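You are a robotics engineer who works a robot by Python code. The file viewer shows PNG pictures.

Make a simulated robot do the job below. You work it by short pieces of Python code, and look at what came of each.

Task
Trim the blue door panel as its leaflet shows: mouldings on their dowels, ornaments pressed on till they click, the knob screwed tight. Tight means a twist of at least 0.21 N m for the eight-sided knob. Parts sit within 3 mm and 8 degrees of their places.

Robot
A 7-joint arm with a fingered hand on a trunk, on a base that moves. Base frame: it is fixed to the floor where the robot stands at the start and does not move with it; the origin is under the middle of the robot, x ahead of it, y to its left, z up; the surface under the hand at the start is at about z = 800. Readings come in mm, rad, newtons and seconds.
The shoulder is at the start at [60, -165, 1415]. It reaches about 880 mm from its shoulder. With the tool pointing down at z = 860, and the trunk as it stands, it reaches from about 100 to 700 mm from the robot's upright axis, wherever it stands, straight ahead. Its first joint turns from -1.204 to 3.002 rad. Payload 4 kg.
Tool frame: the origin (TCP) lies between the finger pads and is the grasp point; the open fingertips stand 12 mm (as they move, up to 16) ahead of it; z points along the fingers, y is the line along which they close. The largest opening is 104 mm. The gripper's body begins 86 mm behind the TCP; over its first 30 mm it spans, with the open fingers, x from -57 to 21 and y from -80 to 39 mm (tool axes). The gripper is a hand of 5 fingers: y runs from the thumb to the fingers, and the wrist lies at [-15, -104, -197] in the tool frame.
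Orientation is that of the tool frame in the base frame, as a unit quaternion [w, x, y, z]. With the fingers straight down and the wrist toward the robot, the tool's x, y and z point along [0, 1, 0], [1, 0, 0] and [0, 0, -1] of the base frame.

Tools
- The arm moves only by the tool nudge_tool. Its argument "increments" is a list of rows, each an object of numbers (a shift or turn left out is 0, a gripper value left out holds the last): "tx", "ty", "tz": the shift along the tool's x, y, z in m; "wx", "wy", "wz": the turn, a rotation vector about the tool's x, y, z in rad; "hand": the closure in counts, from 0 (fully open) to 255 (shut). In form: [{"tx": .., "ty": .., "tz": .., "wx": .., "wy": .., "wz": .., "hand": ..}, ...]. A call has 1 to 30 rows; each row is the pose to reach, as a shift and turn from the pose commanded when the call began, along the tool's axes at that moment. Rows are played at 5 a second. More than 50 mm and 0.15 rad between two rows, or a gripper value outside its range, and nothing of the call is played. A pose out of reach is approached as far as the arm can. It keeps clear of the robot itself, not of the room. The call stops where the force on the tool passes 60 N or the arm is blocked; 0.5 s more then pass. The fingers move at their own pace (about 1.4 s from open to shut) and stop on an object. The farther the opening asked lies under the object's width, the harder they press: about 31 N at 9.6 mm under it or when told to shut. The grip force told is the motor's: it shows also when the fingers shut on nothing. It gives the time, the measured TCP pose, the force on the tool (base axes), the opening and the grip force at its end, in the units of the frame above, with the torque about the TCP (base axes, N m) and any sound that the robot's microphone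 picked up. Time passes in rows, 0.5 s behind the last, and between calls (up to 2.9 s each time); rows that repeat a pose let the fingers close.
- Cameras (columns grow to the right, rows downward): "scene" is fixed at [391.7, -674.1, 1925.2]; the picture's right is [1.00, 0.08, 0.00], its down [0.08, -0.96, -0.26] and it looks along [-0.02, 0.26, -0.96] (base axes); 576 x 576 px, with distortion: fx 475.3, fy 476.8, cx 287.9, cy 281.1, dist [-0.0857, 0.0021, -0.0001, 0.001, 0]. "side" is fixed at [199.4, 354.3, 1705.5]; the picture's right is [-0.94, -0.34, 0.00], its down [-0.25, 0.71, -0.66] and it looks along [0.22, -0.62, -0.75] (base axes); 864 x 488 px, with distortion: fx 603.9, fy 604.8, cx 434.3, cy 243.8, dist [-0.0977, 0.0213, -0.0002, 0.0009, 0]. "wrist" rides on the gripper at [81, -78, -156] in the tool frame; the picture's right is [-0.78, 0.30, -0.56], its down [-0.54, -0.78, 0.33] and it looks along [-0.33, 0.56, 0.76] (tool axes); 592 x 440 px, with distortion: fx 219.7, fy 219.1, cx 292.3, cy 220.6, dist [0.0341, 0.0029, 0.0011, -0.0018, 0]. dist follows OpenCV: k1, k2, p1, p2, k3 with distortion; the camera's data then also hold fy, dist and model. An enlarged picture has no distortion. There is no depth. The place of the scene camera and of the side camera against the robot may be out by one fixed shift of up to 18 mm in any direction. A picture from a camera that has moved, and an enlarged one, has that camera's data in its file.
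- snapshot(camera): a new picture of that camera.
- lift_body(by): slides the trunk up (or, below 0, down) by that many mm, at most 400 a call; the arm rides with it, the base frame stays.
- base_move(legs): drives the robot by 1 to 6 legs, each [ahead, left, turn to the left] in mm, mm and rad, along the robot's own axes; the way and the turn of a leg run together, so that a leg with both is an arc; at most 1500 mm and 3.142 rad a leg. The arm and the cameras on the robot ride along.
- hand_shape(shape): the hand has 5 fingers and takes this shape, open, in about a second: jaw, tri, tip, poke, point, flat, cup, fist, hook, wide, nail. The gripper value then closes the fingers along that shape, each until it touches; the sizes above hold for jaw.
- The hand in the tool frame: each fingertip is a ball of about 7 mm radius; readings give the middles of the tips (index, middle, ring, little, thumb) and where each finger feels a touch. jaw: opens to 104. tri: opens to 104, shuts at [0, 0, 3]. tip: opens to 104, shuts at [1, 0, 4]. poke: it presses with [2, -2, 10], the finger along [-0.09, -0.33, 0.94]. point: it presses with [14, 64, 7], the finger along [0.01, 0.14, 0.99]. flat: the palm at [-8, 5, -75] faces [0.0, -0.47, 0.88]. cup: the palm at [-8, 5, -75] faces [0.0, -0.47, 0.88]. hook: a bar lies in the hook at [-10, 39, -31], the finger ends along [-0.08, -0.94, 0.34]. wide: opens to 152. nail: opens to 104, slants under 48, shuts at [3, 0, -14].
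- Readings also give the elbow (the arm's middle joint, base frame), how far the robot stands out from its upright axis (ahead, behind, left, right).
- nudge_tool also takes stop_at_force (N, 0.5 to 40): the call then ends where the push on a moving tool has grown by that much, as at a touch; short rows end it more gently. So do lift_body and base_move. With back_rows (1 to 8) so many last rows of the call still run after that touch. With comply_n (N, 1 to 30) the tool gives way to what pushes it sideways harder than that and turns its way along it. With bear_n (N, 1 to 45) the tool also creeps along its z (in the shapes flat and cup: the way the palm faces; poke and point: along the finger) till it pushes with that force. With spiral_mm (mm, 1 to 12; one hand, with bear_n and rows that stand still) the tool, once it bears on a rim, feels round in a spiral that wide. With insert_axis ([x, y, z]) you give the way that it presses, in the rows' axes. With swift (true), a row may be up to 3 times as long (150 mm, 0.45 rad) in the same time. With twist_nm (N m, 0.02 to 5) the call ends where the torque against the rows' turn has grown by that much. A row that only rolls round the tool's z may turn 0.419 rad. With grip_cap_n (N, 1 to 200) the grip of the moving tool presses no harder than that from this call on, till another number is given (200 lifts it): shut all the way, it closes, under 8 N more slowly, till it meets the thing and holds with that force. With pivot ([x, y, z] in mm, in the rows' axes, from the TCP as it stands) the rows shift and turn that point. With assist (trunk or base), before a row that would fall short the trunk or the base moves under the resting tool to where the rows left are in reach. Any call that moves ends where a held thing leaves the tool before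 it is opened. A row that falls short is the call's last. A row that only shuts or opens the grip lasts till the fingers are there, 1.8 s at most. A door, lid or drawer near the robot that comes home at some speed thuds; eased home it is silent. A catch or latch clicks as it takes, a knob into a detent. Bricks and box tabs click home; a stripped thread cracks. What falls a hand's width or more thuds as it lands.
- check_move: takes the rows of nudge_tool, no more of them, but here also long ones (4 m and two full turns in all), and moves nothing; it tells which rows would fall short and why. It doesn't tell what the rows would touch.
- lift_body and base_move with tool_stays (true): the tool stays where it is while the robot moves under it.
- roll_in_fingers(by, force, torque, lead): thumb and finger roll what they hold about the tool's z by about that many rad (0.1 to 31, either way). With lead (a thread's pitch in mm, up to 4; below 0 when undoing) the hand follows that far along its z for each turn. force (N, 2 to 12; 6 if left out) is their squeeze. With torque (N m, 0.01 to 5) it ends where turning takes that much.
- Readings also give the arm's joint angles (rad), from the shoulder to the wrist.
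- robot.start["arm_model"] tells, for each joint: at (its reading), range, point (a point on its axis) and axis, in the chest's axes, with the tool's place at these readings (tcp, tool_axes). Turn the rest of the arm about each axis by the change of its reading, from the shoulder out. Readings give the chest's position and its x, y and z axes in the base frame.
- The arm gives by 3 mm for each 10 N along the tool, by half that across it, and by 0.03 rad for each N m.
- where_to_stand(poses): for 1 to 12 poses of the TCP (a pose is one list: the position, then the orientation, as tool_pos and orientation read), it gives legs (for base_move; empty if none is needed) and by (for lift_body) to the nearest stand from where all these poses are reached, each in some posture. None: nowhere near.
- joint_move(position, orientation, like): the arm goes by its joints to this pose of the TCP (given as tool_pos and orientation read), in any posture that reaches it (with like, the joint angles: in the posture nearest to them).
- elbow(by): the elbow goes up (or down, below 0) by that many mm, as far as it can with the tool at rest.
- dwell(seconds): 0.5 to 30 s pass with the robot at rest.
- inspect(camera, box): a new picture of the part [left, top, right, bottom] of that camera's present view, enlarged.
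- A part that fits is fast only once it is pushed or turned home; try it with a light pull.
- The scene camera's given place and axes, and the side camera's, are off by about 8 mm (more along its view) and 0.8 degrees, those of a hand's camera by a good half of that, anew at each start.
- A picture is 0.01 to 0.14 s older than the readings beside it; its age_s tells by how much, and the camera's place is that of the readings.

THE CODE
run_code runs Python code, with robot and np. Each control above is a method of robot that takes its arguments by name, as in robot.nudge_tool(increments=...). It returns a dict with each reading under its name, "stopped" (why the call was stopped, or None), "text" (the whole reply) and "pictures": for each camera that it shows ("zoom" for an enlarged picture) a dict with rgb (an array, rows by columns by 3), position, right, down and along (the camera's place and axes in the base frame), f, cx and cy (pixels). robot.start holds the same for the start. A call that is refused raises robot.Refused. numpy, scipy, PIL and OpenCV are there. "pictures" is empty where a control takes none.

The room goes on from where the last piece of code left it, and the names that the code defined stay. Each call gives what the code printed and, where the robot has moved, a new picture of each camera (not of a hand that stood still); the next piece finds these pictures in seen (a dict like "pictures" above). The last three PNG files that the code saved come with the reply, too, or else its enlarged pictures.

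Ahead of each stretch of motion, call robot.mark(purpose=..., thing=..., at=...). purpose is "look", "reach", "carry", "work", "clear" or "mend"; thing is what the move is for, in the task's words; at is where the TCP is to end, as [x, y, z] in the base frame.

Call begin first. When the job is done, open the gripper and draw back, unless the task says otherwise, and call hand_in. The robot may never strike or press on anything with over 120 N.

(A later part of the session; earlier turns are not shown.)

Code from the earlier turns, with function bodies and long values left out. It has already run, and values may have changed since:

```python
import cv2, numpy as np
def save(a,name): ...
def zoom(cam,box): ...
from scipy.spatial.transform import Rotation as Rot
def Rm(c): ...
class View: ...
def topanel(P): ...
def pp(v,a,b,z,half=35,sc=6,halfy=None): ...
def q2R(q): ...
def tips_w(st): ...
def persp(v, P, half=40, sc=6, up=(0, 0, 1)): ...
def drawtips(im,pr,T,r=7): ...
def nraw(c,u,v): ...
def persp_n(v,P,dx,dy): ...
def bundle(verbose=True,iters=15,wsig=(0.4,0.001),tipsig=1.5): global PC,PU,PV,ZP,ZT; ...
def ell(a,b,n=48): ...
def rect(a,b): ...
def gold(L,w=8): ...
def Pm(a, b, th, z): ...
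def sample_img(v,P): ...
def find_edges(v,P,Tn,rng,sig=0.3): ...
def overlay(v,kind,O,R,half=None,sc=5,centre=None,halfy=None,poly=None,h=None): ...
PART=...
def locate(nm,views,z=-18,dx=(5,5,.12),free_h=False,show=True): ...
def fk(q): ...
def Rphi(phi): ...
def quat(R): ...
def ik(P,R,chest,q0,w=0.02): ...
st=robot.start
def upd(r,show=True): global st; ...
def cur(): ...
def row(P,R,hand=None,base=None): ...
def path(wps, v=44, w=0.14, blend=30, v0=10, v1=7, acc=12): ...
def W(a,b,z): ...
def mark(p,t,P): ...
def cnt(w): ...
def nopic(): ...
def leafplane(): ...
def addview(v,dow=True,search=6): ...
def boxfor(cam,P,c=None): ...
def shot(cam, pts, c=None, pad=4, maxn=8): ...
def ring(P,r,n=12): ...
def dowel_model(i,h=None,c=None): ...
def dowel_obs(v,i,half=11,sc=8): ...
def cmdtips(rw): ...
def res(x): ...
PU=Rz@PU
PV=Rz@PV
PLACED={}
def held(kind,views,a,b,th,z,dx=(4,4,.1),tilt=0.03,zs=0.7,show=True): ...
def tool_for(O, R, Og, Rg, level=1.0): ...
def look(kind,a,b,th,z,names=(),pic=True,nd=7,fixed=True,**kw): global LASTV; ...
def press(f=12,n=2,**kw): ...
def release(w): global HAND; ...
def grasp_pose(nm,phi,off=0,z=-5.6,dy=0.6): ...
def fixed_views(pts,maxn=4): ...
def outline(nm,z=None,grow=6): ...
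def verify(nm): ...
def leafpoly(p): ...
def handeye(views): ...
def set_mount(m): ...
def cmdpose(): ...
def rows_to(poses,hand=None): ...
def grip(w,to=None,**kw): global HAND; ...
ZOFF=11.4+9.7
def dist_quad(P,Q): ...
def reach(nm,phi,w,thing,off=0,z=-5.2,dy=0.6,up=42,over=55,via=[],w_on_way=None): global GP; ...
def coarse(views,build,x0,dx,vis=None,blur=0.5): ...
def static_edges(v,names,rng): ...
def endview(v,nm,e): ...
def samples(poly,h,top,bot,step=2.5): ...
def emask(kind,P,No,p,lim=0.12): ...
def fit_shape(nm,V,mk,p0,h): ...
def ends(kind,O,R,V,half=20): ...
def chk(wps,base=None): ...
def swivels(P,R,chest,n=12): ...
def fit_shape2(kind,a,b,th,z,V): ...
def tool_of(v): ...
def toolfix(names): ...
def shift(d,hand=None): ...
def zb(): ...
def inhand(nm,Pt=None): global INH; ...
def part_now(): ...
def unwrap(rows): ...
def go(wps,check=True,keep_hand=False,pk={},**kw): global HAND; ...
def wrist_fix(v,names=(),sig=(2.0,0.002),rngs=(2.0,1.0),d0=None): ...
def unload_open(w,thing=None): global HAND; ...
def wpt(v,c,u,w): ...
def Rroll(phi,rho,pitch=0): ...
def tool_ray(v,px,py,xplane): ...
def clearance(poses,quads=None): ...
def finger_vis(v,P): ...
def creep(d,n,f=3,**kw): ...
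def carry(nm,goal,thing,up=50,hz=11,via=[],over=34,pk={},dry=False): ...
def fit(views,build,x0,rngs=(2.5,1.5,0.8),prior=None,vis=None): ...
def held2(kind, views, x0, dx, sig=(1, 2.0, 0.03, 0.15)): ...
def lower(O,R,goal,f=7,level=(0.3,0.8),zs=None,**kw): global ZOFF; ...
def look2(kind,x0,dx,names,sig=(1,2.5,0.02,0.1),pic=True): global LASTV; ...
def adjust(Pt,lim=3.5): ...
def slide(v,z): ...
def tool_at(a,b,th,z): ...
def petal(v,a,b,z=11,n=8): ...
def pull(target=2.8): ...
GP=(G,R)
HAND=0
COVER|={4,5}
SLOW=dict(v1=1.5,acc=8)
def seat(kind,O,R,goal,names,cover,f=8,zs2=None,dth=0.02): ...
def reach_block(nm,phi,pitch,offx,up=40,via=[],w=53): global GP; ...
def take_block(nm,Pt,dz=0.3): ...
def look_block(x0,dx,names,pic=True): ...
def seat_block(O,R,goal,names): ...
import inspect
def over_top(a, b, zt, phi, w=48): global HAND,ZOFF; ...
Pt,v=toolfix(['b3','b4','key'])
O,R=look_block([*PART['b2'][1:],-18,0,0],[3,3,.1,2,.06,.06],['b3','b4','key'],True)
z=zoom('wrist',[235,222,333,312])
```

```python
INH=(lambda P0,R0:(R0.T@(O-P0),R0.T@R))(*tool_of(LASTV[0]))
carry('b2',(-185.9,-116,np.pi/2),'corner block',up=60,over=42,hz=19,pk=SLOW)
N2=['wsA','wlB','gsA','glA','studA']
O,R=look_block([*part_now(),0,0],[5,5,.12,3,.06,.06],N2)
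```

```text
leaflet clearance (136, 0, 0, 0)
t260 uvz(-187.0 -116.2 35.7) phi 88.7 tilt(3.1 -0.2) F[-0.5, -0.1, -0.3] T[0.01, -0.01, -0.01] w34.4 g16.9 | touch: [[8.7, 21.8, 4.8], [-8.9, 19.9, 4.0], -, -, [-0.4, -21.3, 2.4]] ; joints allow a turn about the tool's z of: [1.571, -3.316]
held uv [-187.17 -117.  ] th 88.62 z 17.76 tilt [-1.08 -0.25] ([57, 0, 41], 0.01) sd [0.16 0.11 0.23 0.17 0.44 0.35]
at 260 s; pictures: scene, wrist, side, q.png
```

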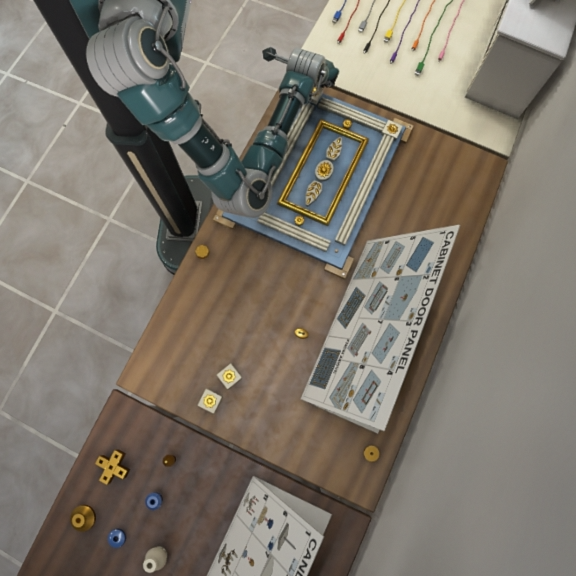

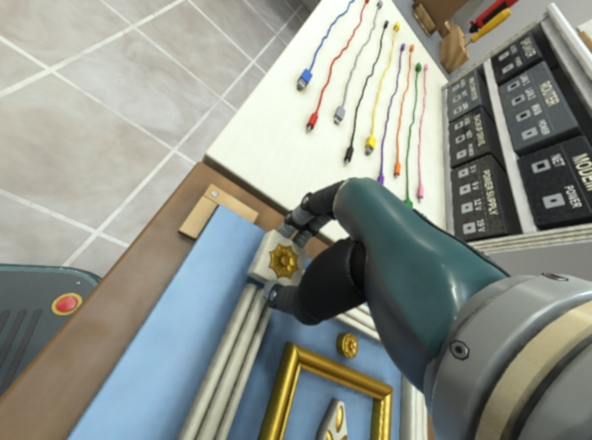

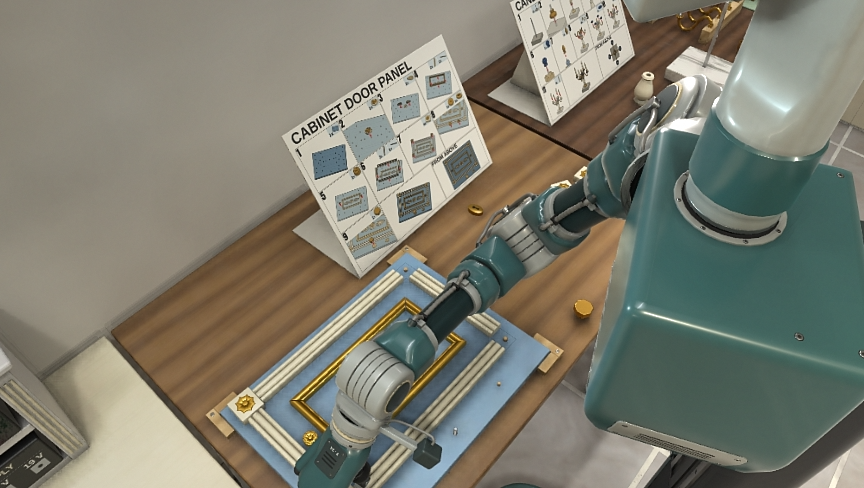

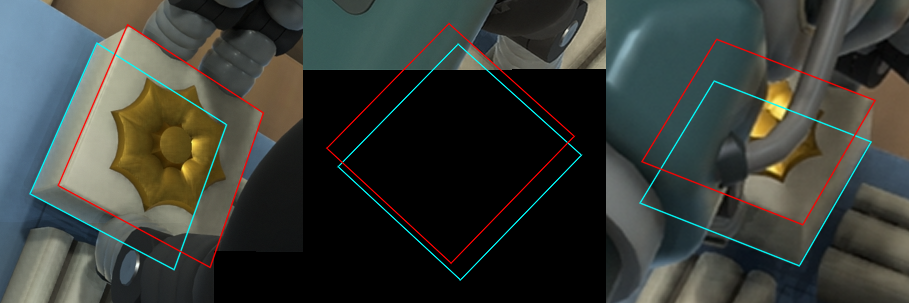

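```python
O,R=seat_block(O,R,(-185,-115,np.pi/2),N2)
```

```text
t261 uvz(-186.5 -114.9 27.9) phi 90.0 tilt(1.9 -0.1) F[-0.2, 0.0, -0.5] T[0.01, -0.02, 0.01] w34.4 g17.2 | touch: [[8.9, 19.9, 4.8], [-8.3, 21.2, 3.4], -, -, [0.6, -21.0, 3.0]] ; joints allow a turn about the tool's z of: [1.571, -3.316]
   part bottom at 12.3
held uv [-186.05 -115.63] th 89.93 z 11.91 tilt [-0.29 -0.88] ([60, 0, 35], 0.01) sd [0.15 0.09 0.22 0.16 0.47 0.33]
t263 uvz(-185.5 -111.7 22.8) phi 90.1 tilt(2.1 -0.7) F[0.9, 0.0, 0.0] T[-0.06, 0.01, 0.04] w34.3 g17.1 | touch: [[9.4, 20.7, 4.4], [-9.1, 21.5, 3.9], -, -, [0.4, -22.5, 2.8]] ; joints allow a turn about the tool's z of: [1.571, -3.316] ; stopped in row 5: the force on the tool changed by as much as was asked; the commanded pose now lies on the row's line, as far along as the tool got
   part bottom at 6.9
held uv [-185.82 -114.31] th 89.30 z 6.11 tilt [-0.32 -0.52] ([60, 0, 26], 0.0) sd [0.19 0.11 0.23 0.19 0.48 0.32]
at 263 s; pictures: scene, wrist, side, q.png
```

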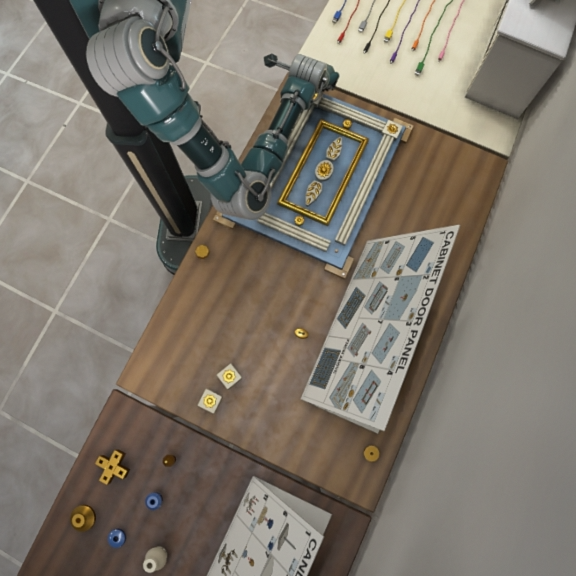

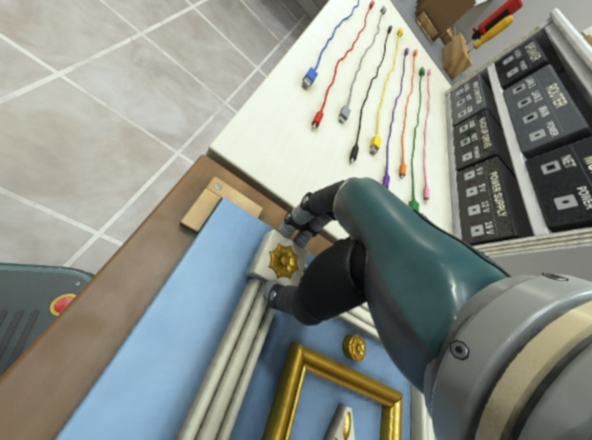

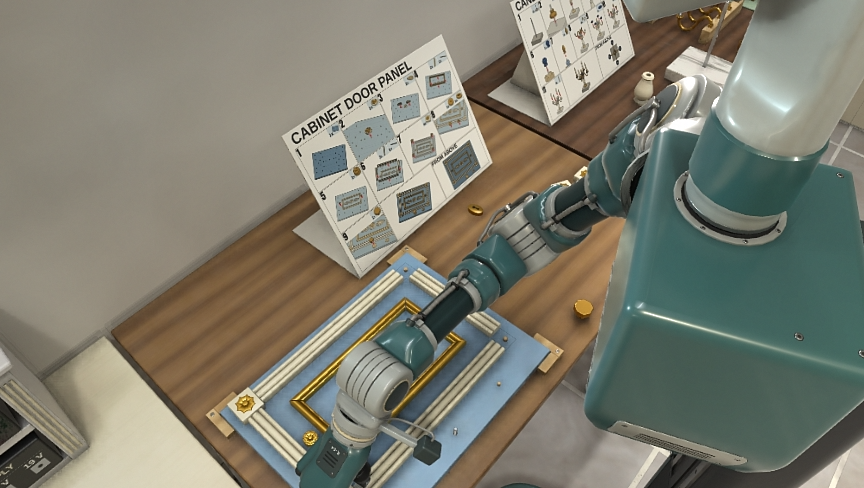

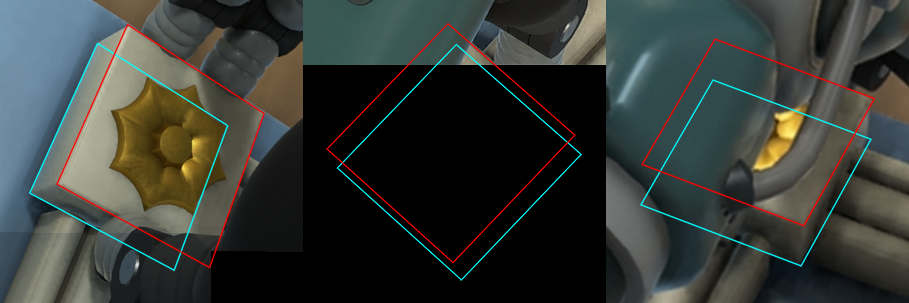

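```python
print(topanel(cmdpose()[0])-[0,0,ZP],topanel(tool_of(LASTV[0])[0])-[0,0,ZP])
lower(O,R,(-185,-115.2,np.pi/2),level=(0.5,0.5),zs=[O[2]-ZP+0.5,5,3.5,2,0.5,-1,-2.5],f=7)
O,R=look_block([-185,-115,np.pi/2,zb(),0,0],[2,2,.05,2,.06,.06],N2,True)
```

```text
[-184.22 -114.15   23.99] [-187.24 -114.14   23.67]
t264 uvz(-183.8 -115.8 24.0) phi 90.9 tilt(1.9 -1.0) F[0.7, -0.8, 0.6] T[-0.02, 0.02, -0.01] w34.3 g18.3 | touch: [[8.7, 20.9, 4.5], [-8.7, 20.6, 3.5], -, -, [0.7, -21.3, 1.9]] ; joints allow a turn about the tool's z of: [1.571, -3.316] ; stopped in row 5: the force on the tool changed by as much as was asked; the commanded pose now lies on the row's line, as far along as the tool got
   part bottom at 5.9
held uv [-184.05 -116.03] th 90.96 z 6.84 tilt [ 0.44 -1.02] ([57, 0, 32], 0.01) sd [0.22 0.08 0.23 0.16 0.54 0.31]
at 264 s; pictures: scene, wrist, side, q.png
```

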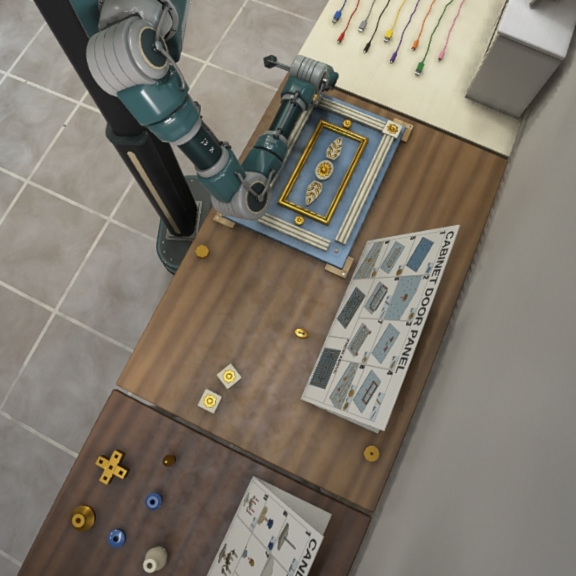

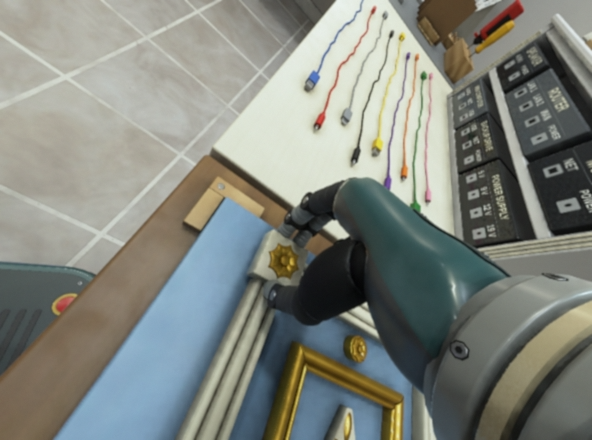

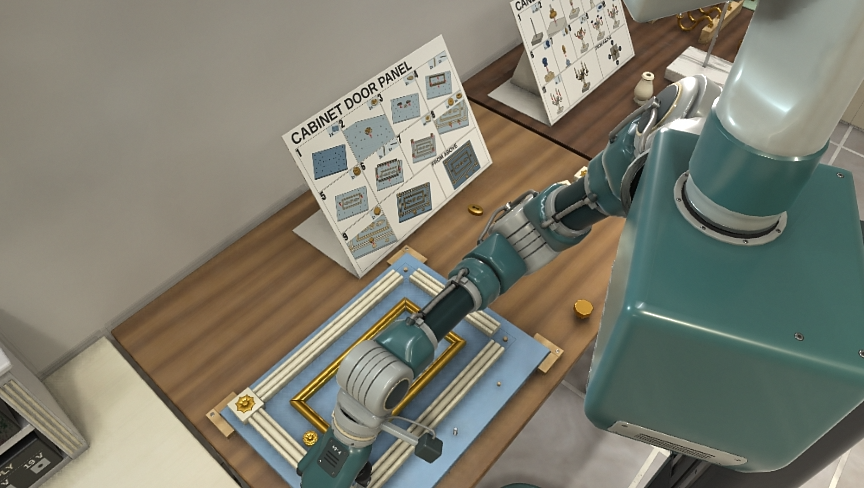

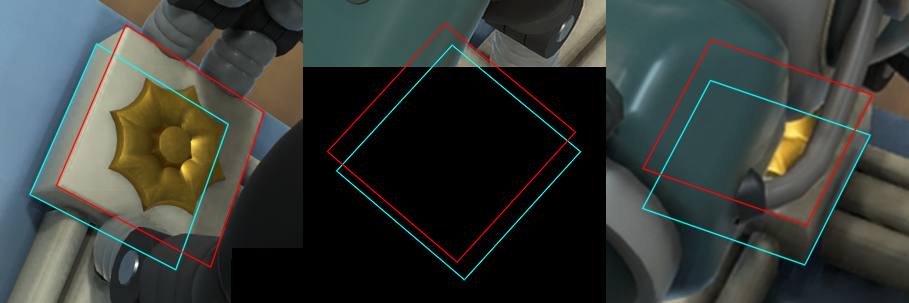

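```python
r=press(7,n=3)
print(st['fingertips']);P0,R0=cur();print('F tool',R0.T@np.array(st['wrist_force']),'T tool',R0.T@np.array(st['torque']))
O,R=look_block([-185,-115,np.pi/2,zb(),0,0],[2,2,.05,2,.06,.06],N2,True)
z=zoom('wrist',[225,240,323,313]);save(z['rgb'],'z.png')
```

```text
t265 uvz(-184.0 -115.8 23.7) phi 90.9 tilt(2.1 -1.0) F[-0.4, -0.5, 6.6] T[-0.17, 0.11, 0.03] w34.5 g18.2 | mean force: [0.0, -0.87, 4.71] ; touch: [[9.4, 21.2, 4.8], [-9.5, 20.4, 4.1], -, -, [0.8, -23.5, 5.2]] ; joints allow a turn about the tool's z of: [1.571, -3.316]
   part bottom at 6.1
[[8.7, 25.4, 4.2], [-9.4, 24.5, 4.2], [-25.4, -5.2, -64.9], [-37.3, -4.6, -70.3], [-0.4, -25.8, 2.7]]
F tool [ 0.32 -0.84 -6.57] T tool [ 0.2   0.04 -0.03]
held uv [-184.07 -115.99] th 91.09 z 6.77 tilt [ 0.36 -1.24] ([58, 0, 31], 0.01) sd [0.23 0.08 0.22 0.16 0.54 0.3 ]
at 265 s; pictures: scene, wrist, side, q.png, z.png
```

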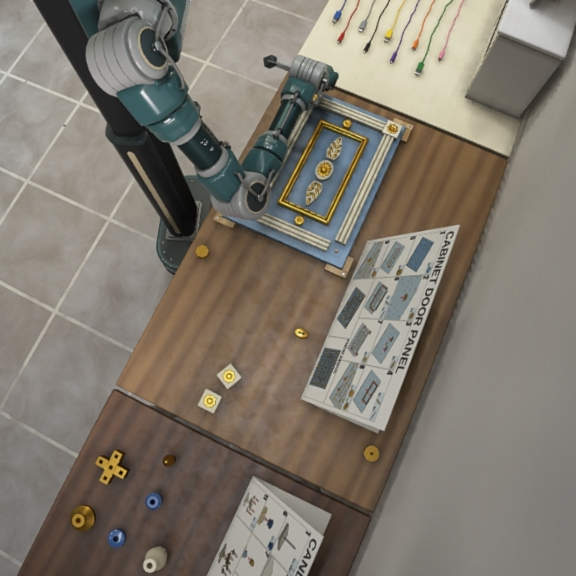

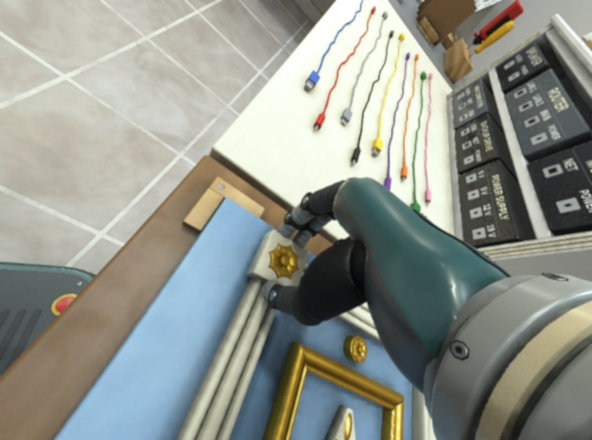

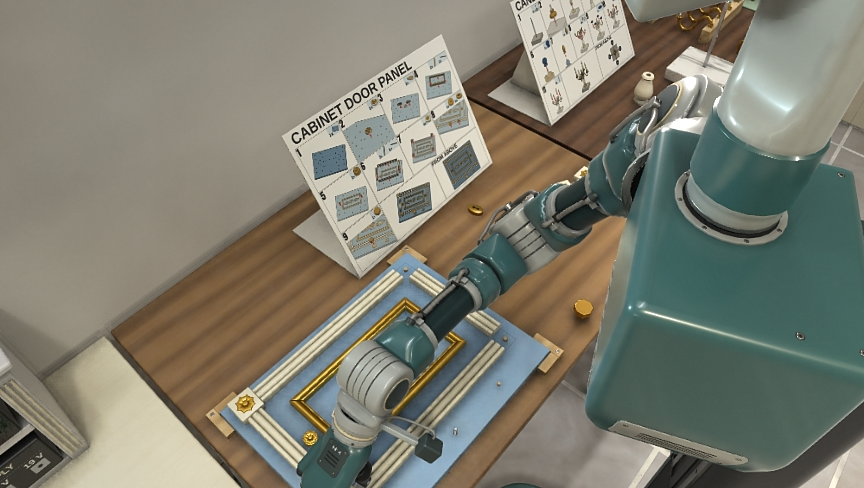

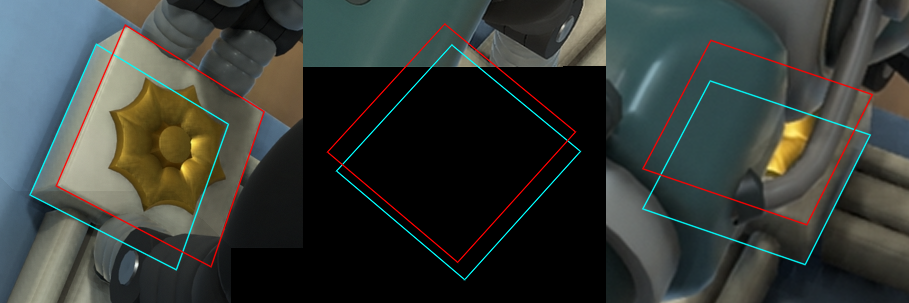

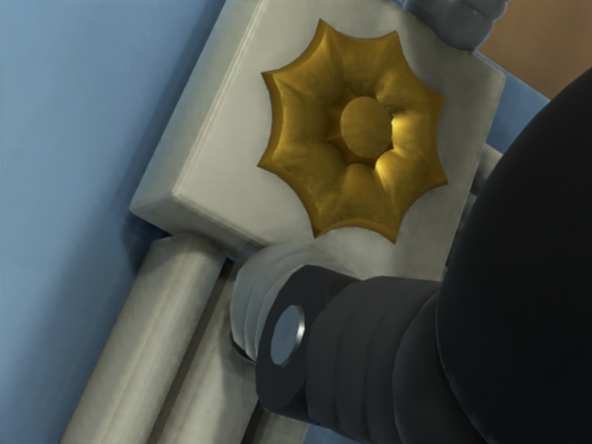

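```python
base=Pc,Rc=cmdpose();d=-0.8*PU+0.8*PV;Rz=Rot.from_rotvec([0,0,-0.012]).as_matrix()
upd(robot.nudge_tool(increments=[row(Pc+[0,0,2.6],Rc,None,base),row(Pc+d+[0,0,2.6],Rz@Rc,None,base)]))
O,R=look_block([-185,-115,np.pi/2,zb(),0,0],[2,2,.05,2,.06,.06],N2,True)
```

```text
t266 uvz(-185.0 -114.4 24.3) phi 90.4 tilt(1.8 -1.3) F[-0.5, -0.8, 3.4] T[-0.09, 0.03, -0.01] w34.5 g18.1 | touch: [[8.7, 21.3, 4.0], [-9.2, 20.4, 3.9], -, -, [1.1, -22.7, 4.4]] ; joints allow a turn about the tool's z of: [1.571, -3.316]
held uv [-184.48 -115.95] th 90.72 z 6.90 tilt [ 0.38 -0.45] ([58, 0, 29], 0.0) sd [0.2  0.08 0.21 0.17 0.5  0.3 ]
at 266 s; pictures: scene, wrist, side, q.png
```

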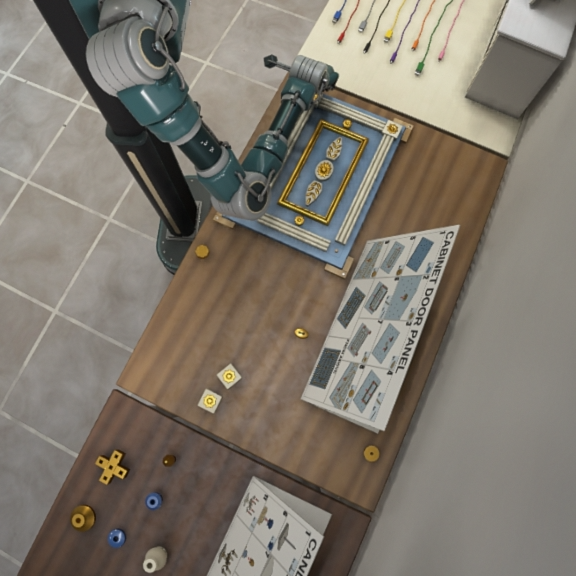

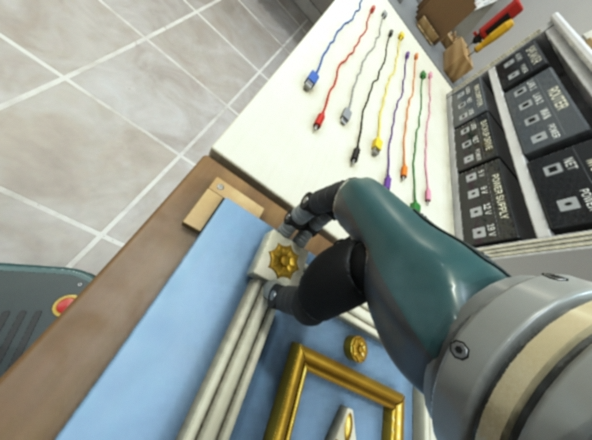

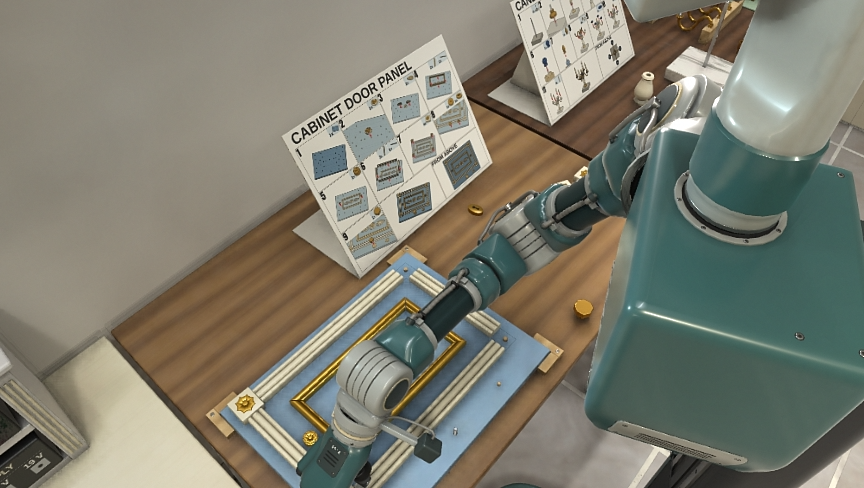

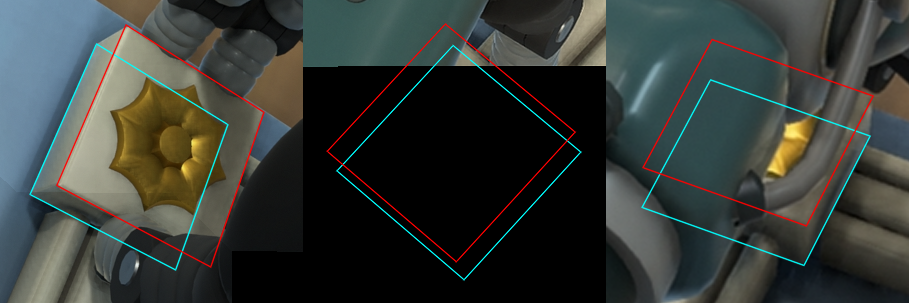

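```python
def over_top(a,b,zt,phi,w=48,pre=0,d=np.zeros(3)):
    global HAND,ZOFF
    Pt=tool_of(LASTV[0])[0];base=Pc,Rc=cmdpose();mark('work','corner block',W(a,b,zt+8))
    R=Rphi(phi);G=W(a,b,zt+13.5)-R[:,1]*0.5;G=G+np.r_[np.clip((Pc-Pt)[:2],-2,2)*0.5,0]
    up=np.array([0,0,1.]);P1=Pc+up*pre+d
    rows=([row(P1,Rc,None,base)] if pre else [])+[row(P1,Rc,cnt(w),base),row(P1+up*.7,Rc,cnt(w),base),row(Pc+(G-Pc)*[.3,.3,.6],Rc,cnt(w),base),row(G,R,cnt(w),base),row(G,R,cnt(2),base)]
    r=upd(robot.nudge_tool(increments=rows));HAND=cnt(2);ZOFF=28.7;return r
over_top(-185,-115,25,90,pre=1.8)
O,R=look_block([-185,-115,np.pi/2,3,0,0],[3,3,.08,3,.12,.12],N2,True)
z=zoom('wrist',[225,215,323,288]);save(z['rgb'],'z.png')
```

```text
t271 uvz(-184.7 -114.9 37.4) phi 89.8 tilt(0.0 -0.1) F[0.4, -0.8, 0.2] T[0.03, 0.01, -0.01] w0.0 g30.5 | joints allow a turn about the tool's z of: [1.571, -3.316]
held uv [-185.09 -114.38] th 89.59 z 2.37 tilt [ 2.14 -1.12] ([68, 0, 36], 0.01) sd [0.22 0.12 0.22 0.2  0.57 0.36]
at 271 s; pictures: scene, wrist, side, q.png, z.png
```

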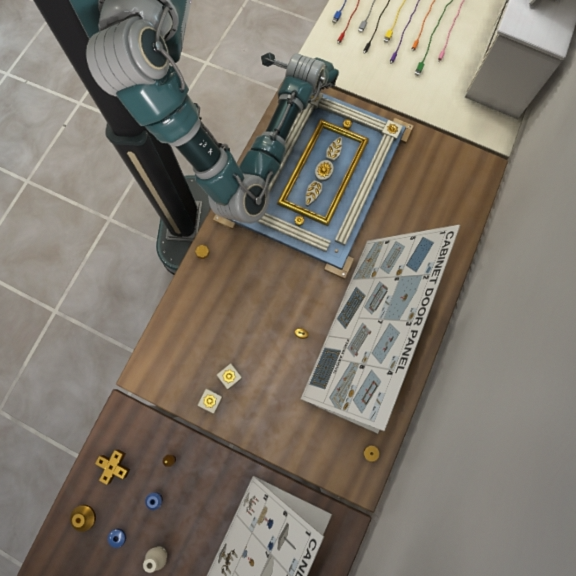

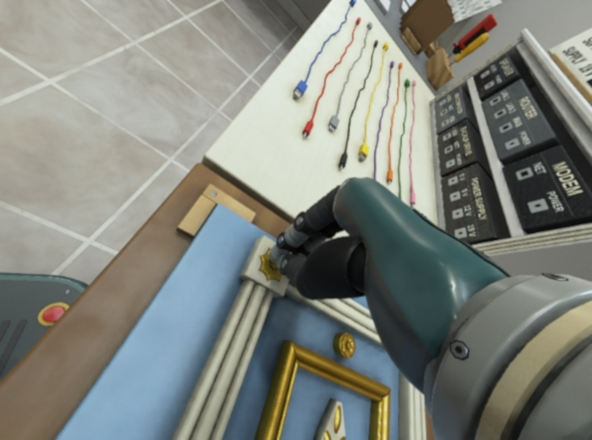

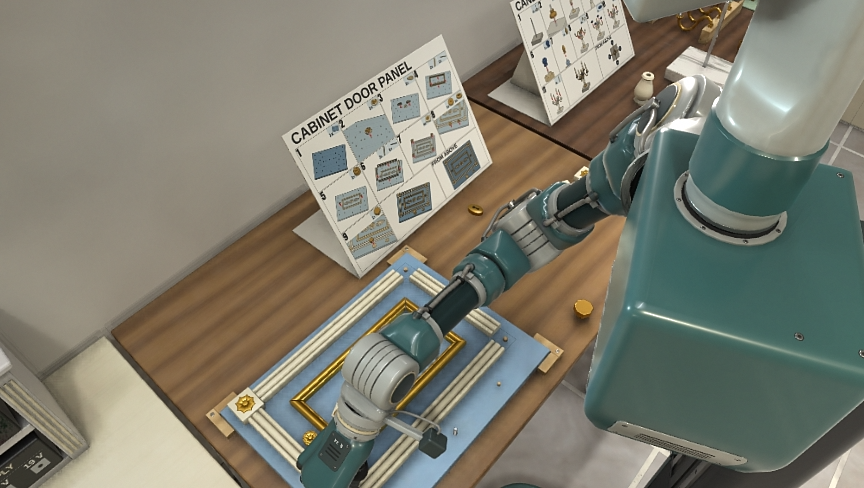

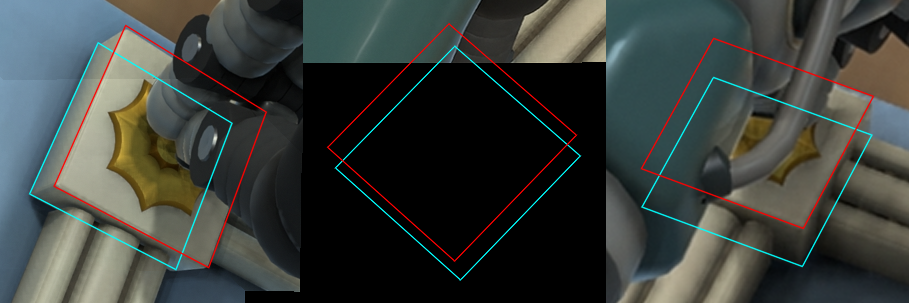

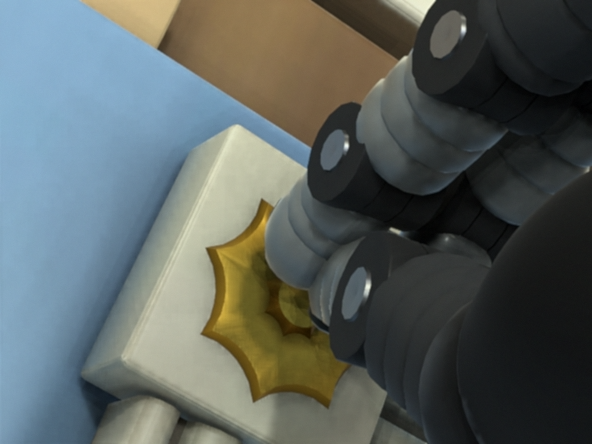

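```python
r=press(14,n=4);nopic()
```

```text
t272 uvz(-186.3 -115.6 28.1) phi 90.1 tilt(-0.7 -0.2) F[-0.5, 1.1, 13.2] T[0.08, 0.08, 0.0] w0.0 g30.7 | mean force: [-0.15, 0.68, 5.83] ; joints allow a turn about the tool's z of: [1.571, -3.316] ; heard: snap
   part bottom at -0.6
at 272 s; pictures: scene, wrist, side
```

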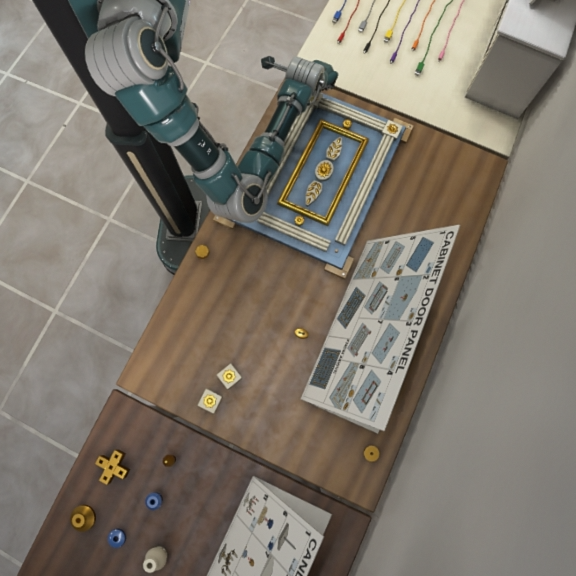

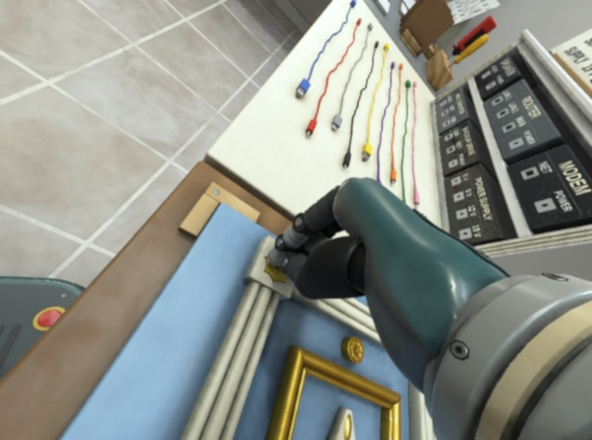

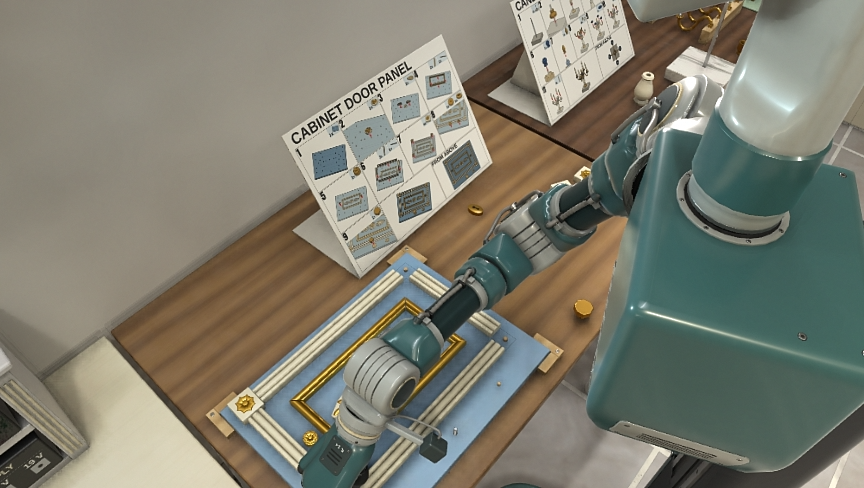

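```python
PART['b2']=['block',-185,-115,0];PLACED['b2']=1
reach_block('b3',np.degrees(PART['b3'][3]),4,-5,up=45)
Pt,v=toolfix(['b3','b4','key'])
print('goal',topanel(GP[0])-[0,0,ZP])
V=verify('b2')
z=zoom('wrist',[225,205,343,298]);save(z['rgb'],'z.png')
```

```text
leaflet clearance (129, 22, 0, 0)
t278 uvz(570.0 14.0 -2.0) phi -26.0 tilt(-1.8 -3.5) F[0.8, 0.5, -0.2] T[-0.01, 0.0, -0.04] w52.1 g0.0 | joints allow a turn about the tool's z of: [2.793, 0.0]
wrist fix: dowels [] edges 112 med 0.25 [-0.67  0.2   1.23  0.06  0.41  0.57]
tcp by camera [570.58  12.98  -2.38] cam reading [570.43  12.75  -1.02] commanded [571.54  10.93  -0.93]
goal [571.26  11.1   -0.6 ]
held uv [-184.98 -114.99] th -0.79 z 0.45 tilt [-0.05 -0.05] ([7, 77], 0.0) sd [0.15 0.15 0.29 0.19 0.47 0.26]
at 278 s; pictures: scene, wrist, side, z.png
```

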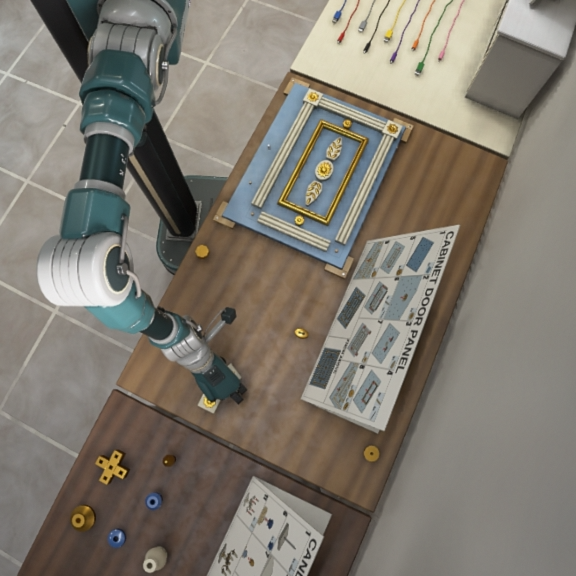

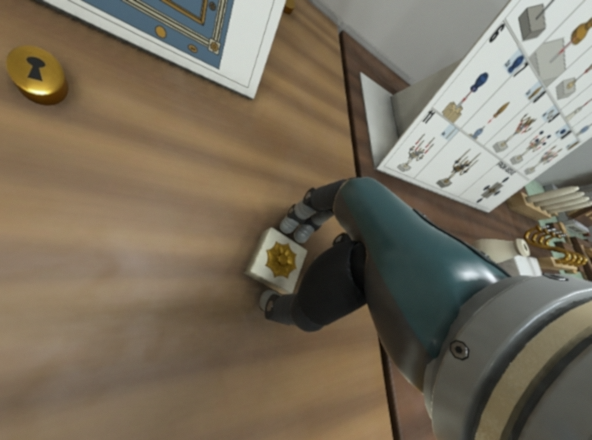

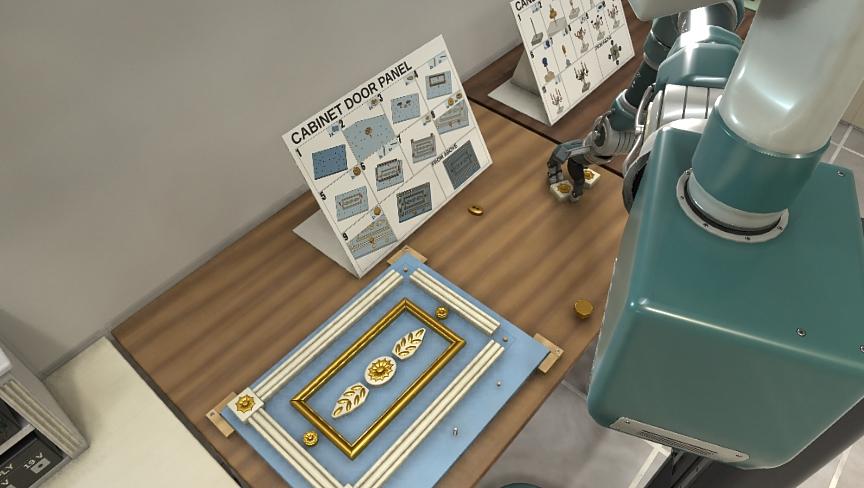

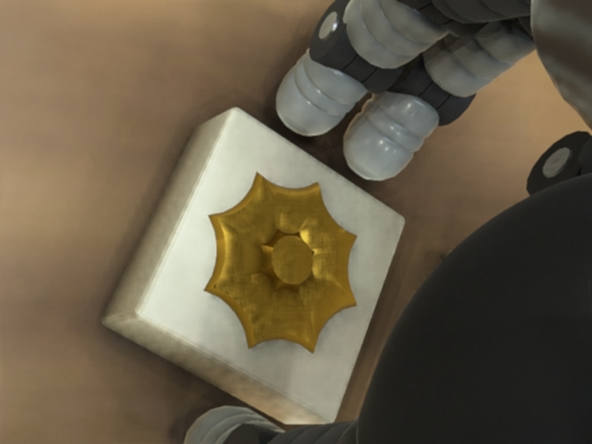

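```python
take_block('b3',Pt,dz=0.8)
O,R=look_block([*PART['b3'][1:],-18,0,0],[3,3,.1,2,.06,.06],['b4','key'],True)
INH=(lambda P0,R0:(R0.T@(O-P0),R0.T@R))(*tool_of(LASTV[0]));print(INH[0],st['fingertips'])
print(carry('b3',(185.9,116,0),'corner block',up=55,over=42,hz=19,dry=True))
```

```text
shift [ 0.69 -1.88  2.58]
t279 uvz(572.2 9.1 0.4) phi -25.9 tilt(-1.8 -3.3) F[-0.3, -0.8, 0.8] T[-0.02, -0.06, 0.04] w33.8 g25.5 | touch: [[8.7, 22.0, 3.9], [-7.7, 22.5, 4.9], -, -, [1.6, -19.5, 2.6]] ; joints allow a turn about the tool's z of: [2.793, 0.0]
in hand [ 4.96  0.39 18.23]
held uv [566.96  12.15] th -26.42 z -15.93 tilt [-1.32 -3.62] ([65, 55, 22], 0.02) sd [0.13 0.14 0.28 0.22 0.4  0.38]
[ 5.04  0.57 17.25] [[8.7, 26.3, 4.0], [-8.0, 25.6, 3.1], [-24.6, -6.8, -61.2], [-35.5, -7.8, -66.9], [0.7, -24.8, 2.8]]
leaflet clearance (34, 13, 0, 0)
(14, 'every row is in reach')
at 279 s; pictures: scene, wrist, side, q.png
```

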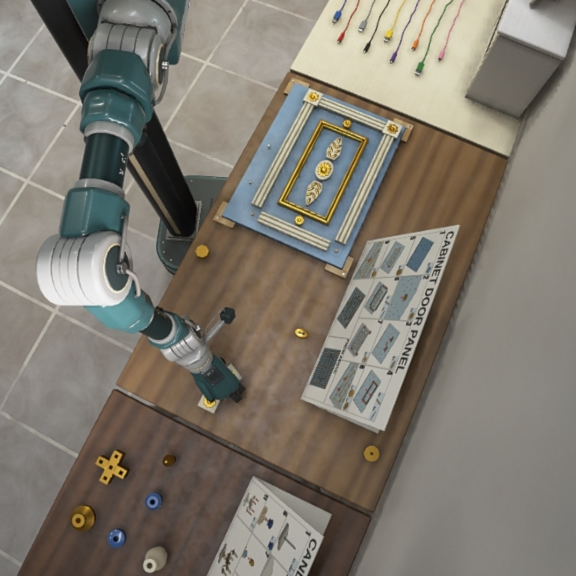

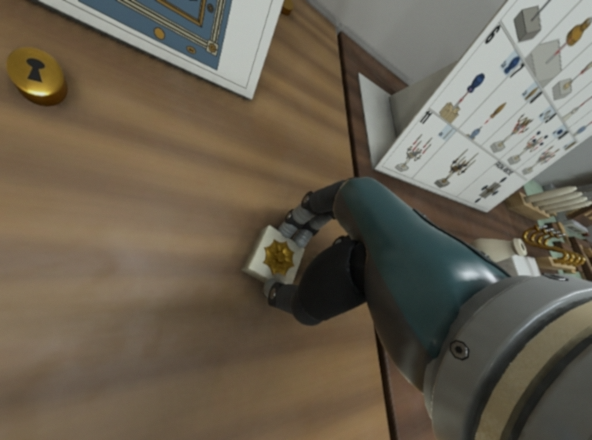

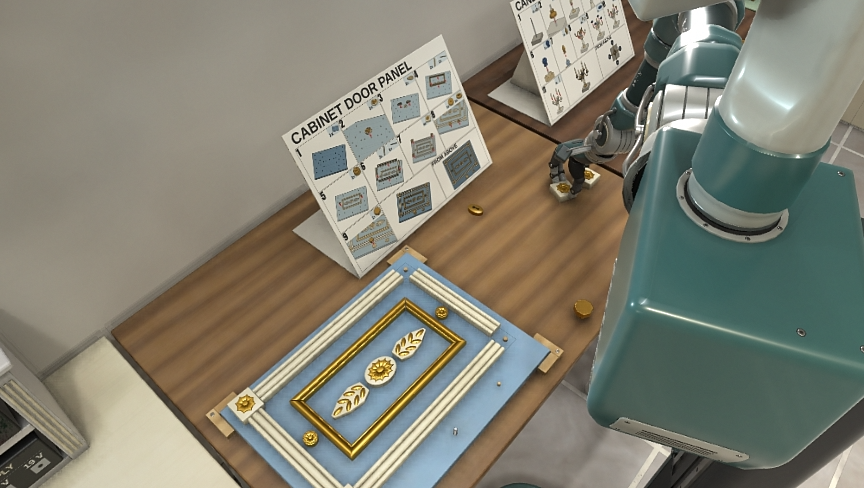

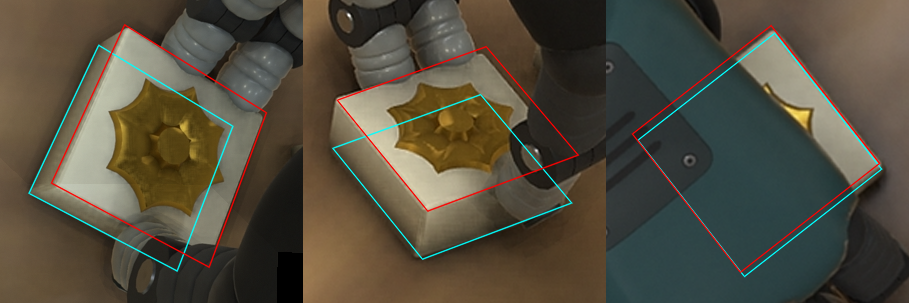

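```python
x,(O,R)=held2('block',LASTV,[PART['b3'][1],PART['b3'][2]-1.5,PART['b3'][3],-18,0,0],[4,4,.1,0.3,.005,.005],(1,0.3,0.01,0.01))
save(np.hstack([overlay(v,'block',O,R,half=36,sc=4.2) for v in LASTV]),'q.png')
x,(O2,R2)=held2('block',LASTV,x,[1,1,.02,1,.03,.03],(1,3,0.1,0.1))
save(np.hstack([overlay(v,'block',O2,R2,half=36,sc=4.2) for v in LASTV]),'q2.png')
```

```text
held uv [567.48  12.85] th -26.18 z -17.49 tilt [-0.81 -0.89] ([63, 62, 19], 0.06) sd [0.16 0.2  0.29 0.19 0.41 0.32]
held uv [566.96  12.14] th -26.41 z -15.89 tilt [-1.31 -3.68] ([65, 55, 22], 0.02) sd [0.13 0.14 0.27 0.22 0.41 0.38]
at 279 s; pictures: q.png, q2.png
```

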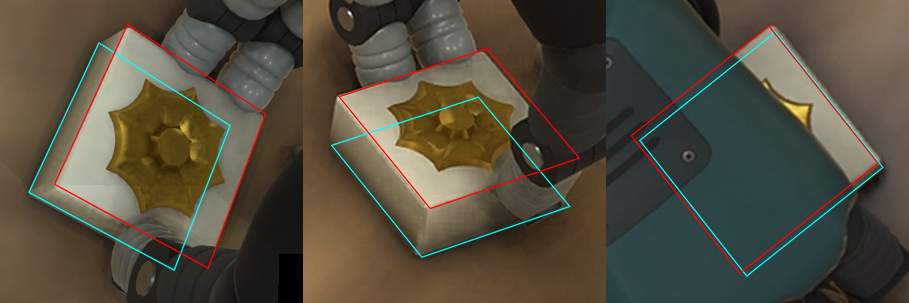

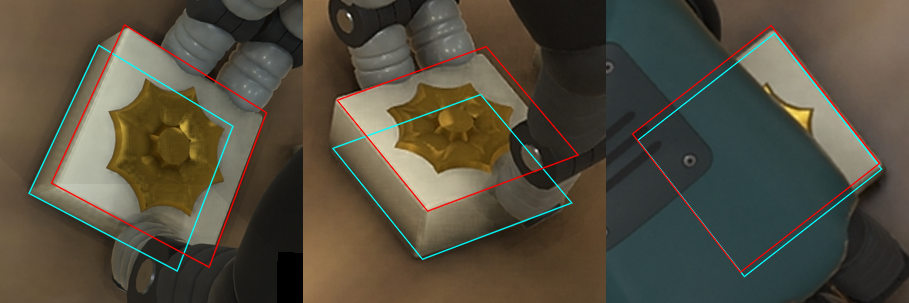

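```python
z=zoom('side',[530,160,602,214]);save(z['rgb'],'z1.png')
z=zoom('wrist',[228,218,326,311]);save(z['rgb'],'z2.png')
save(np.hstack([overlay(v,'block',O2,R2,half=32,sc=9) for v in LASTV[:2]]),'q2.png')
```

```text
at 279 s; pictures: z1.png, z2.png, q2.png
```

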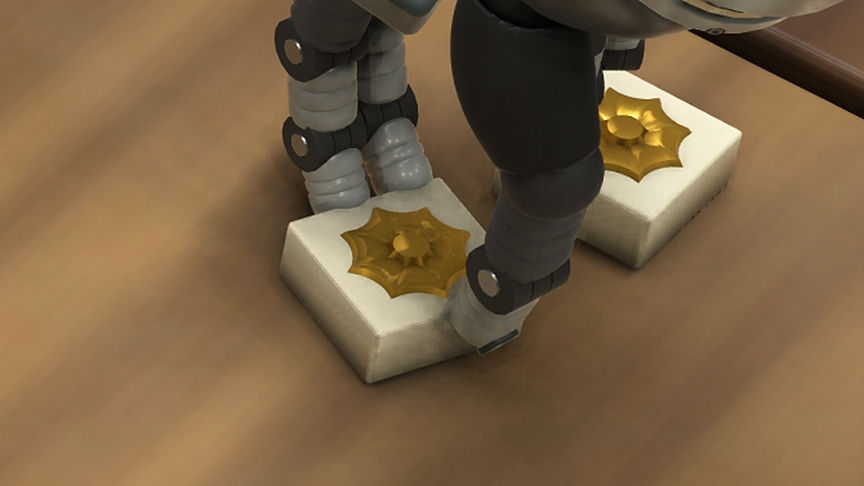

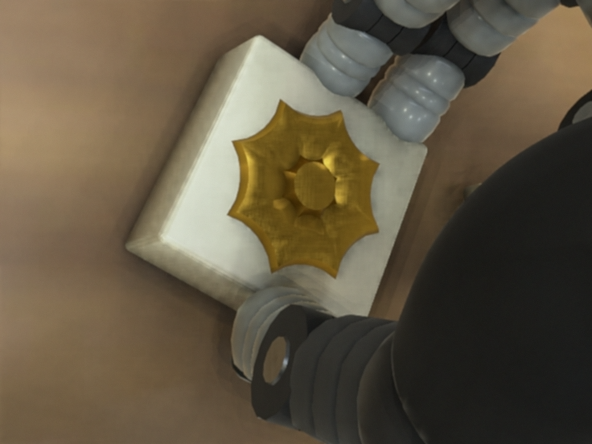

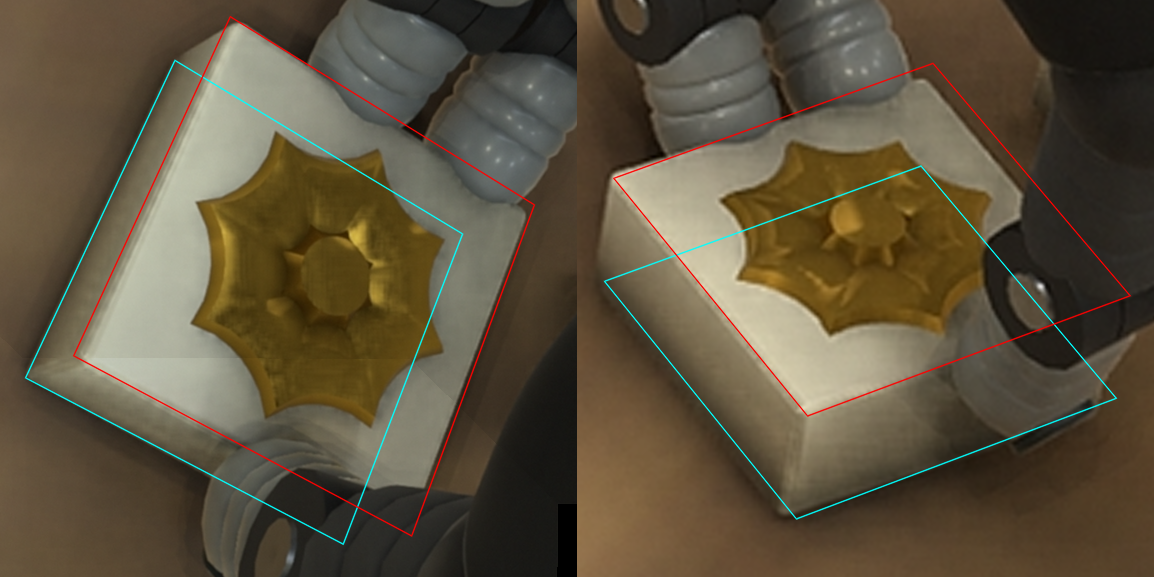

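```python
from scipy.optimize import least_squares
zs_=zoom('side',[530,160,602,214]);zw_=zoom('wrist',[228,218,326,311])
vs=View('side',[zs_]);vw=View('wrist',[zw_])
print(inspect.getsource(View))
for ro in(-.1,0,.1):
  for pi in(-.12,0):
    x,_=held2('block',LASTV,[567.2,12.5,PART['b3'][3],-16,ro,pi],[2,2,.03,1,.03,.03],(1,6,0.5,0.5))
nopic()
```

```text
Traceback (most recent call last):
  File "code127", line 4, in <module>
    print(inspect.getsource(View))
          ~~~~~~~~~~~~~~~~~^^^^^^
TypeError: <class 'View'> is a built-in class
at 279 s; pictures: 2215_zoom.png, 2216_zoom.png
```

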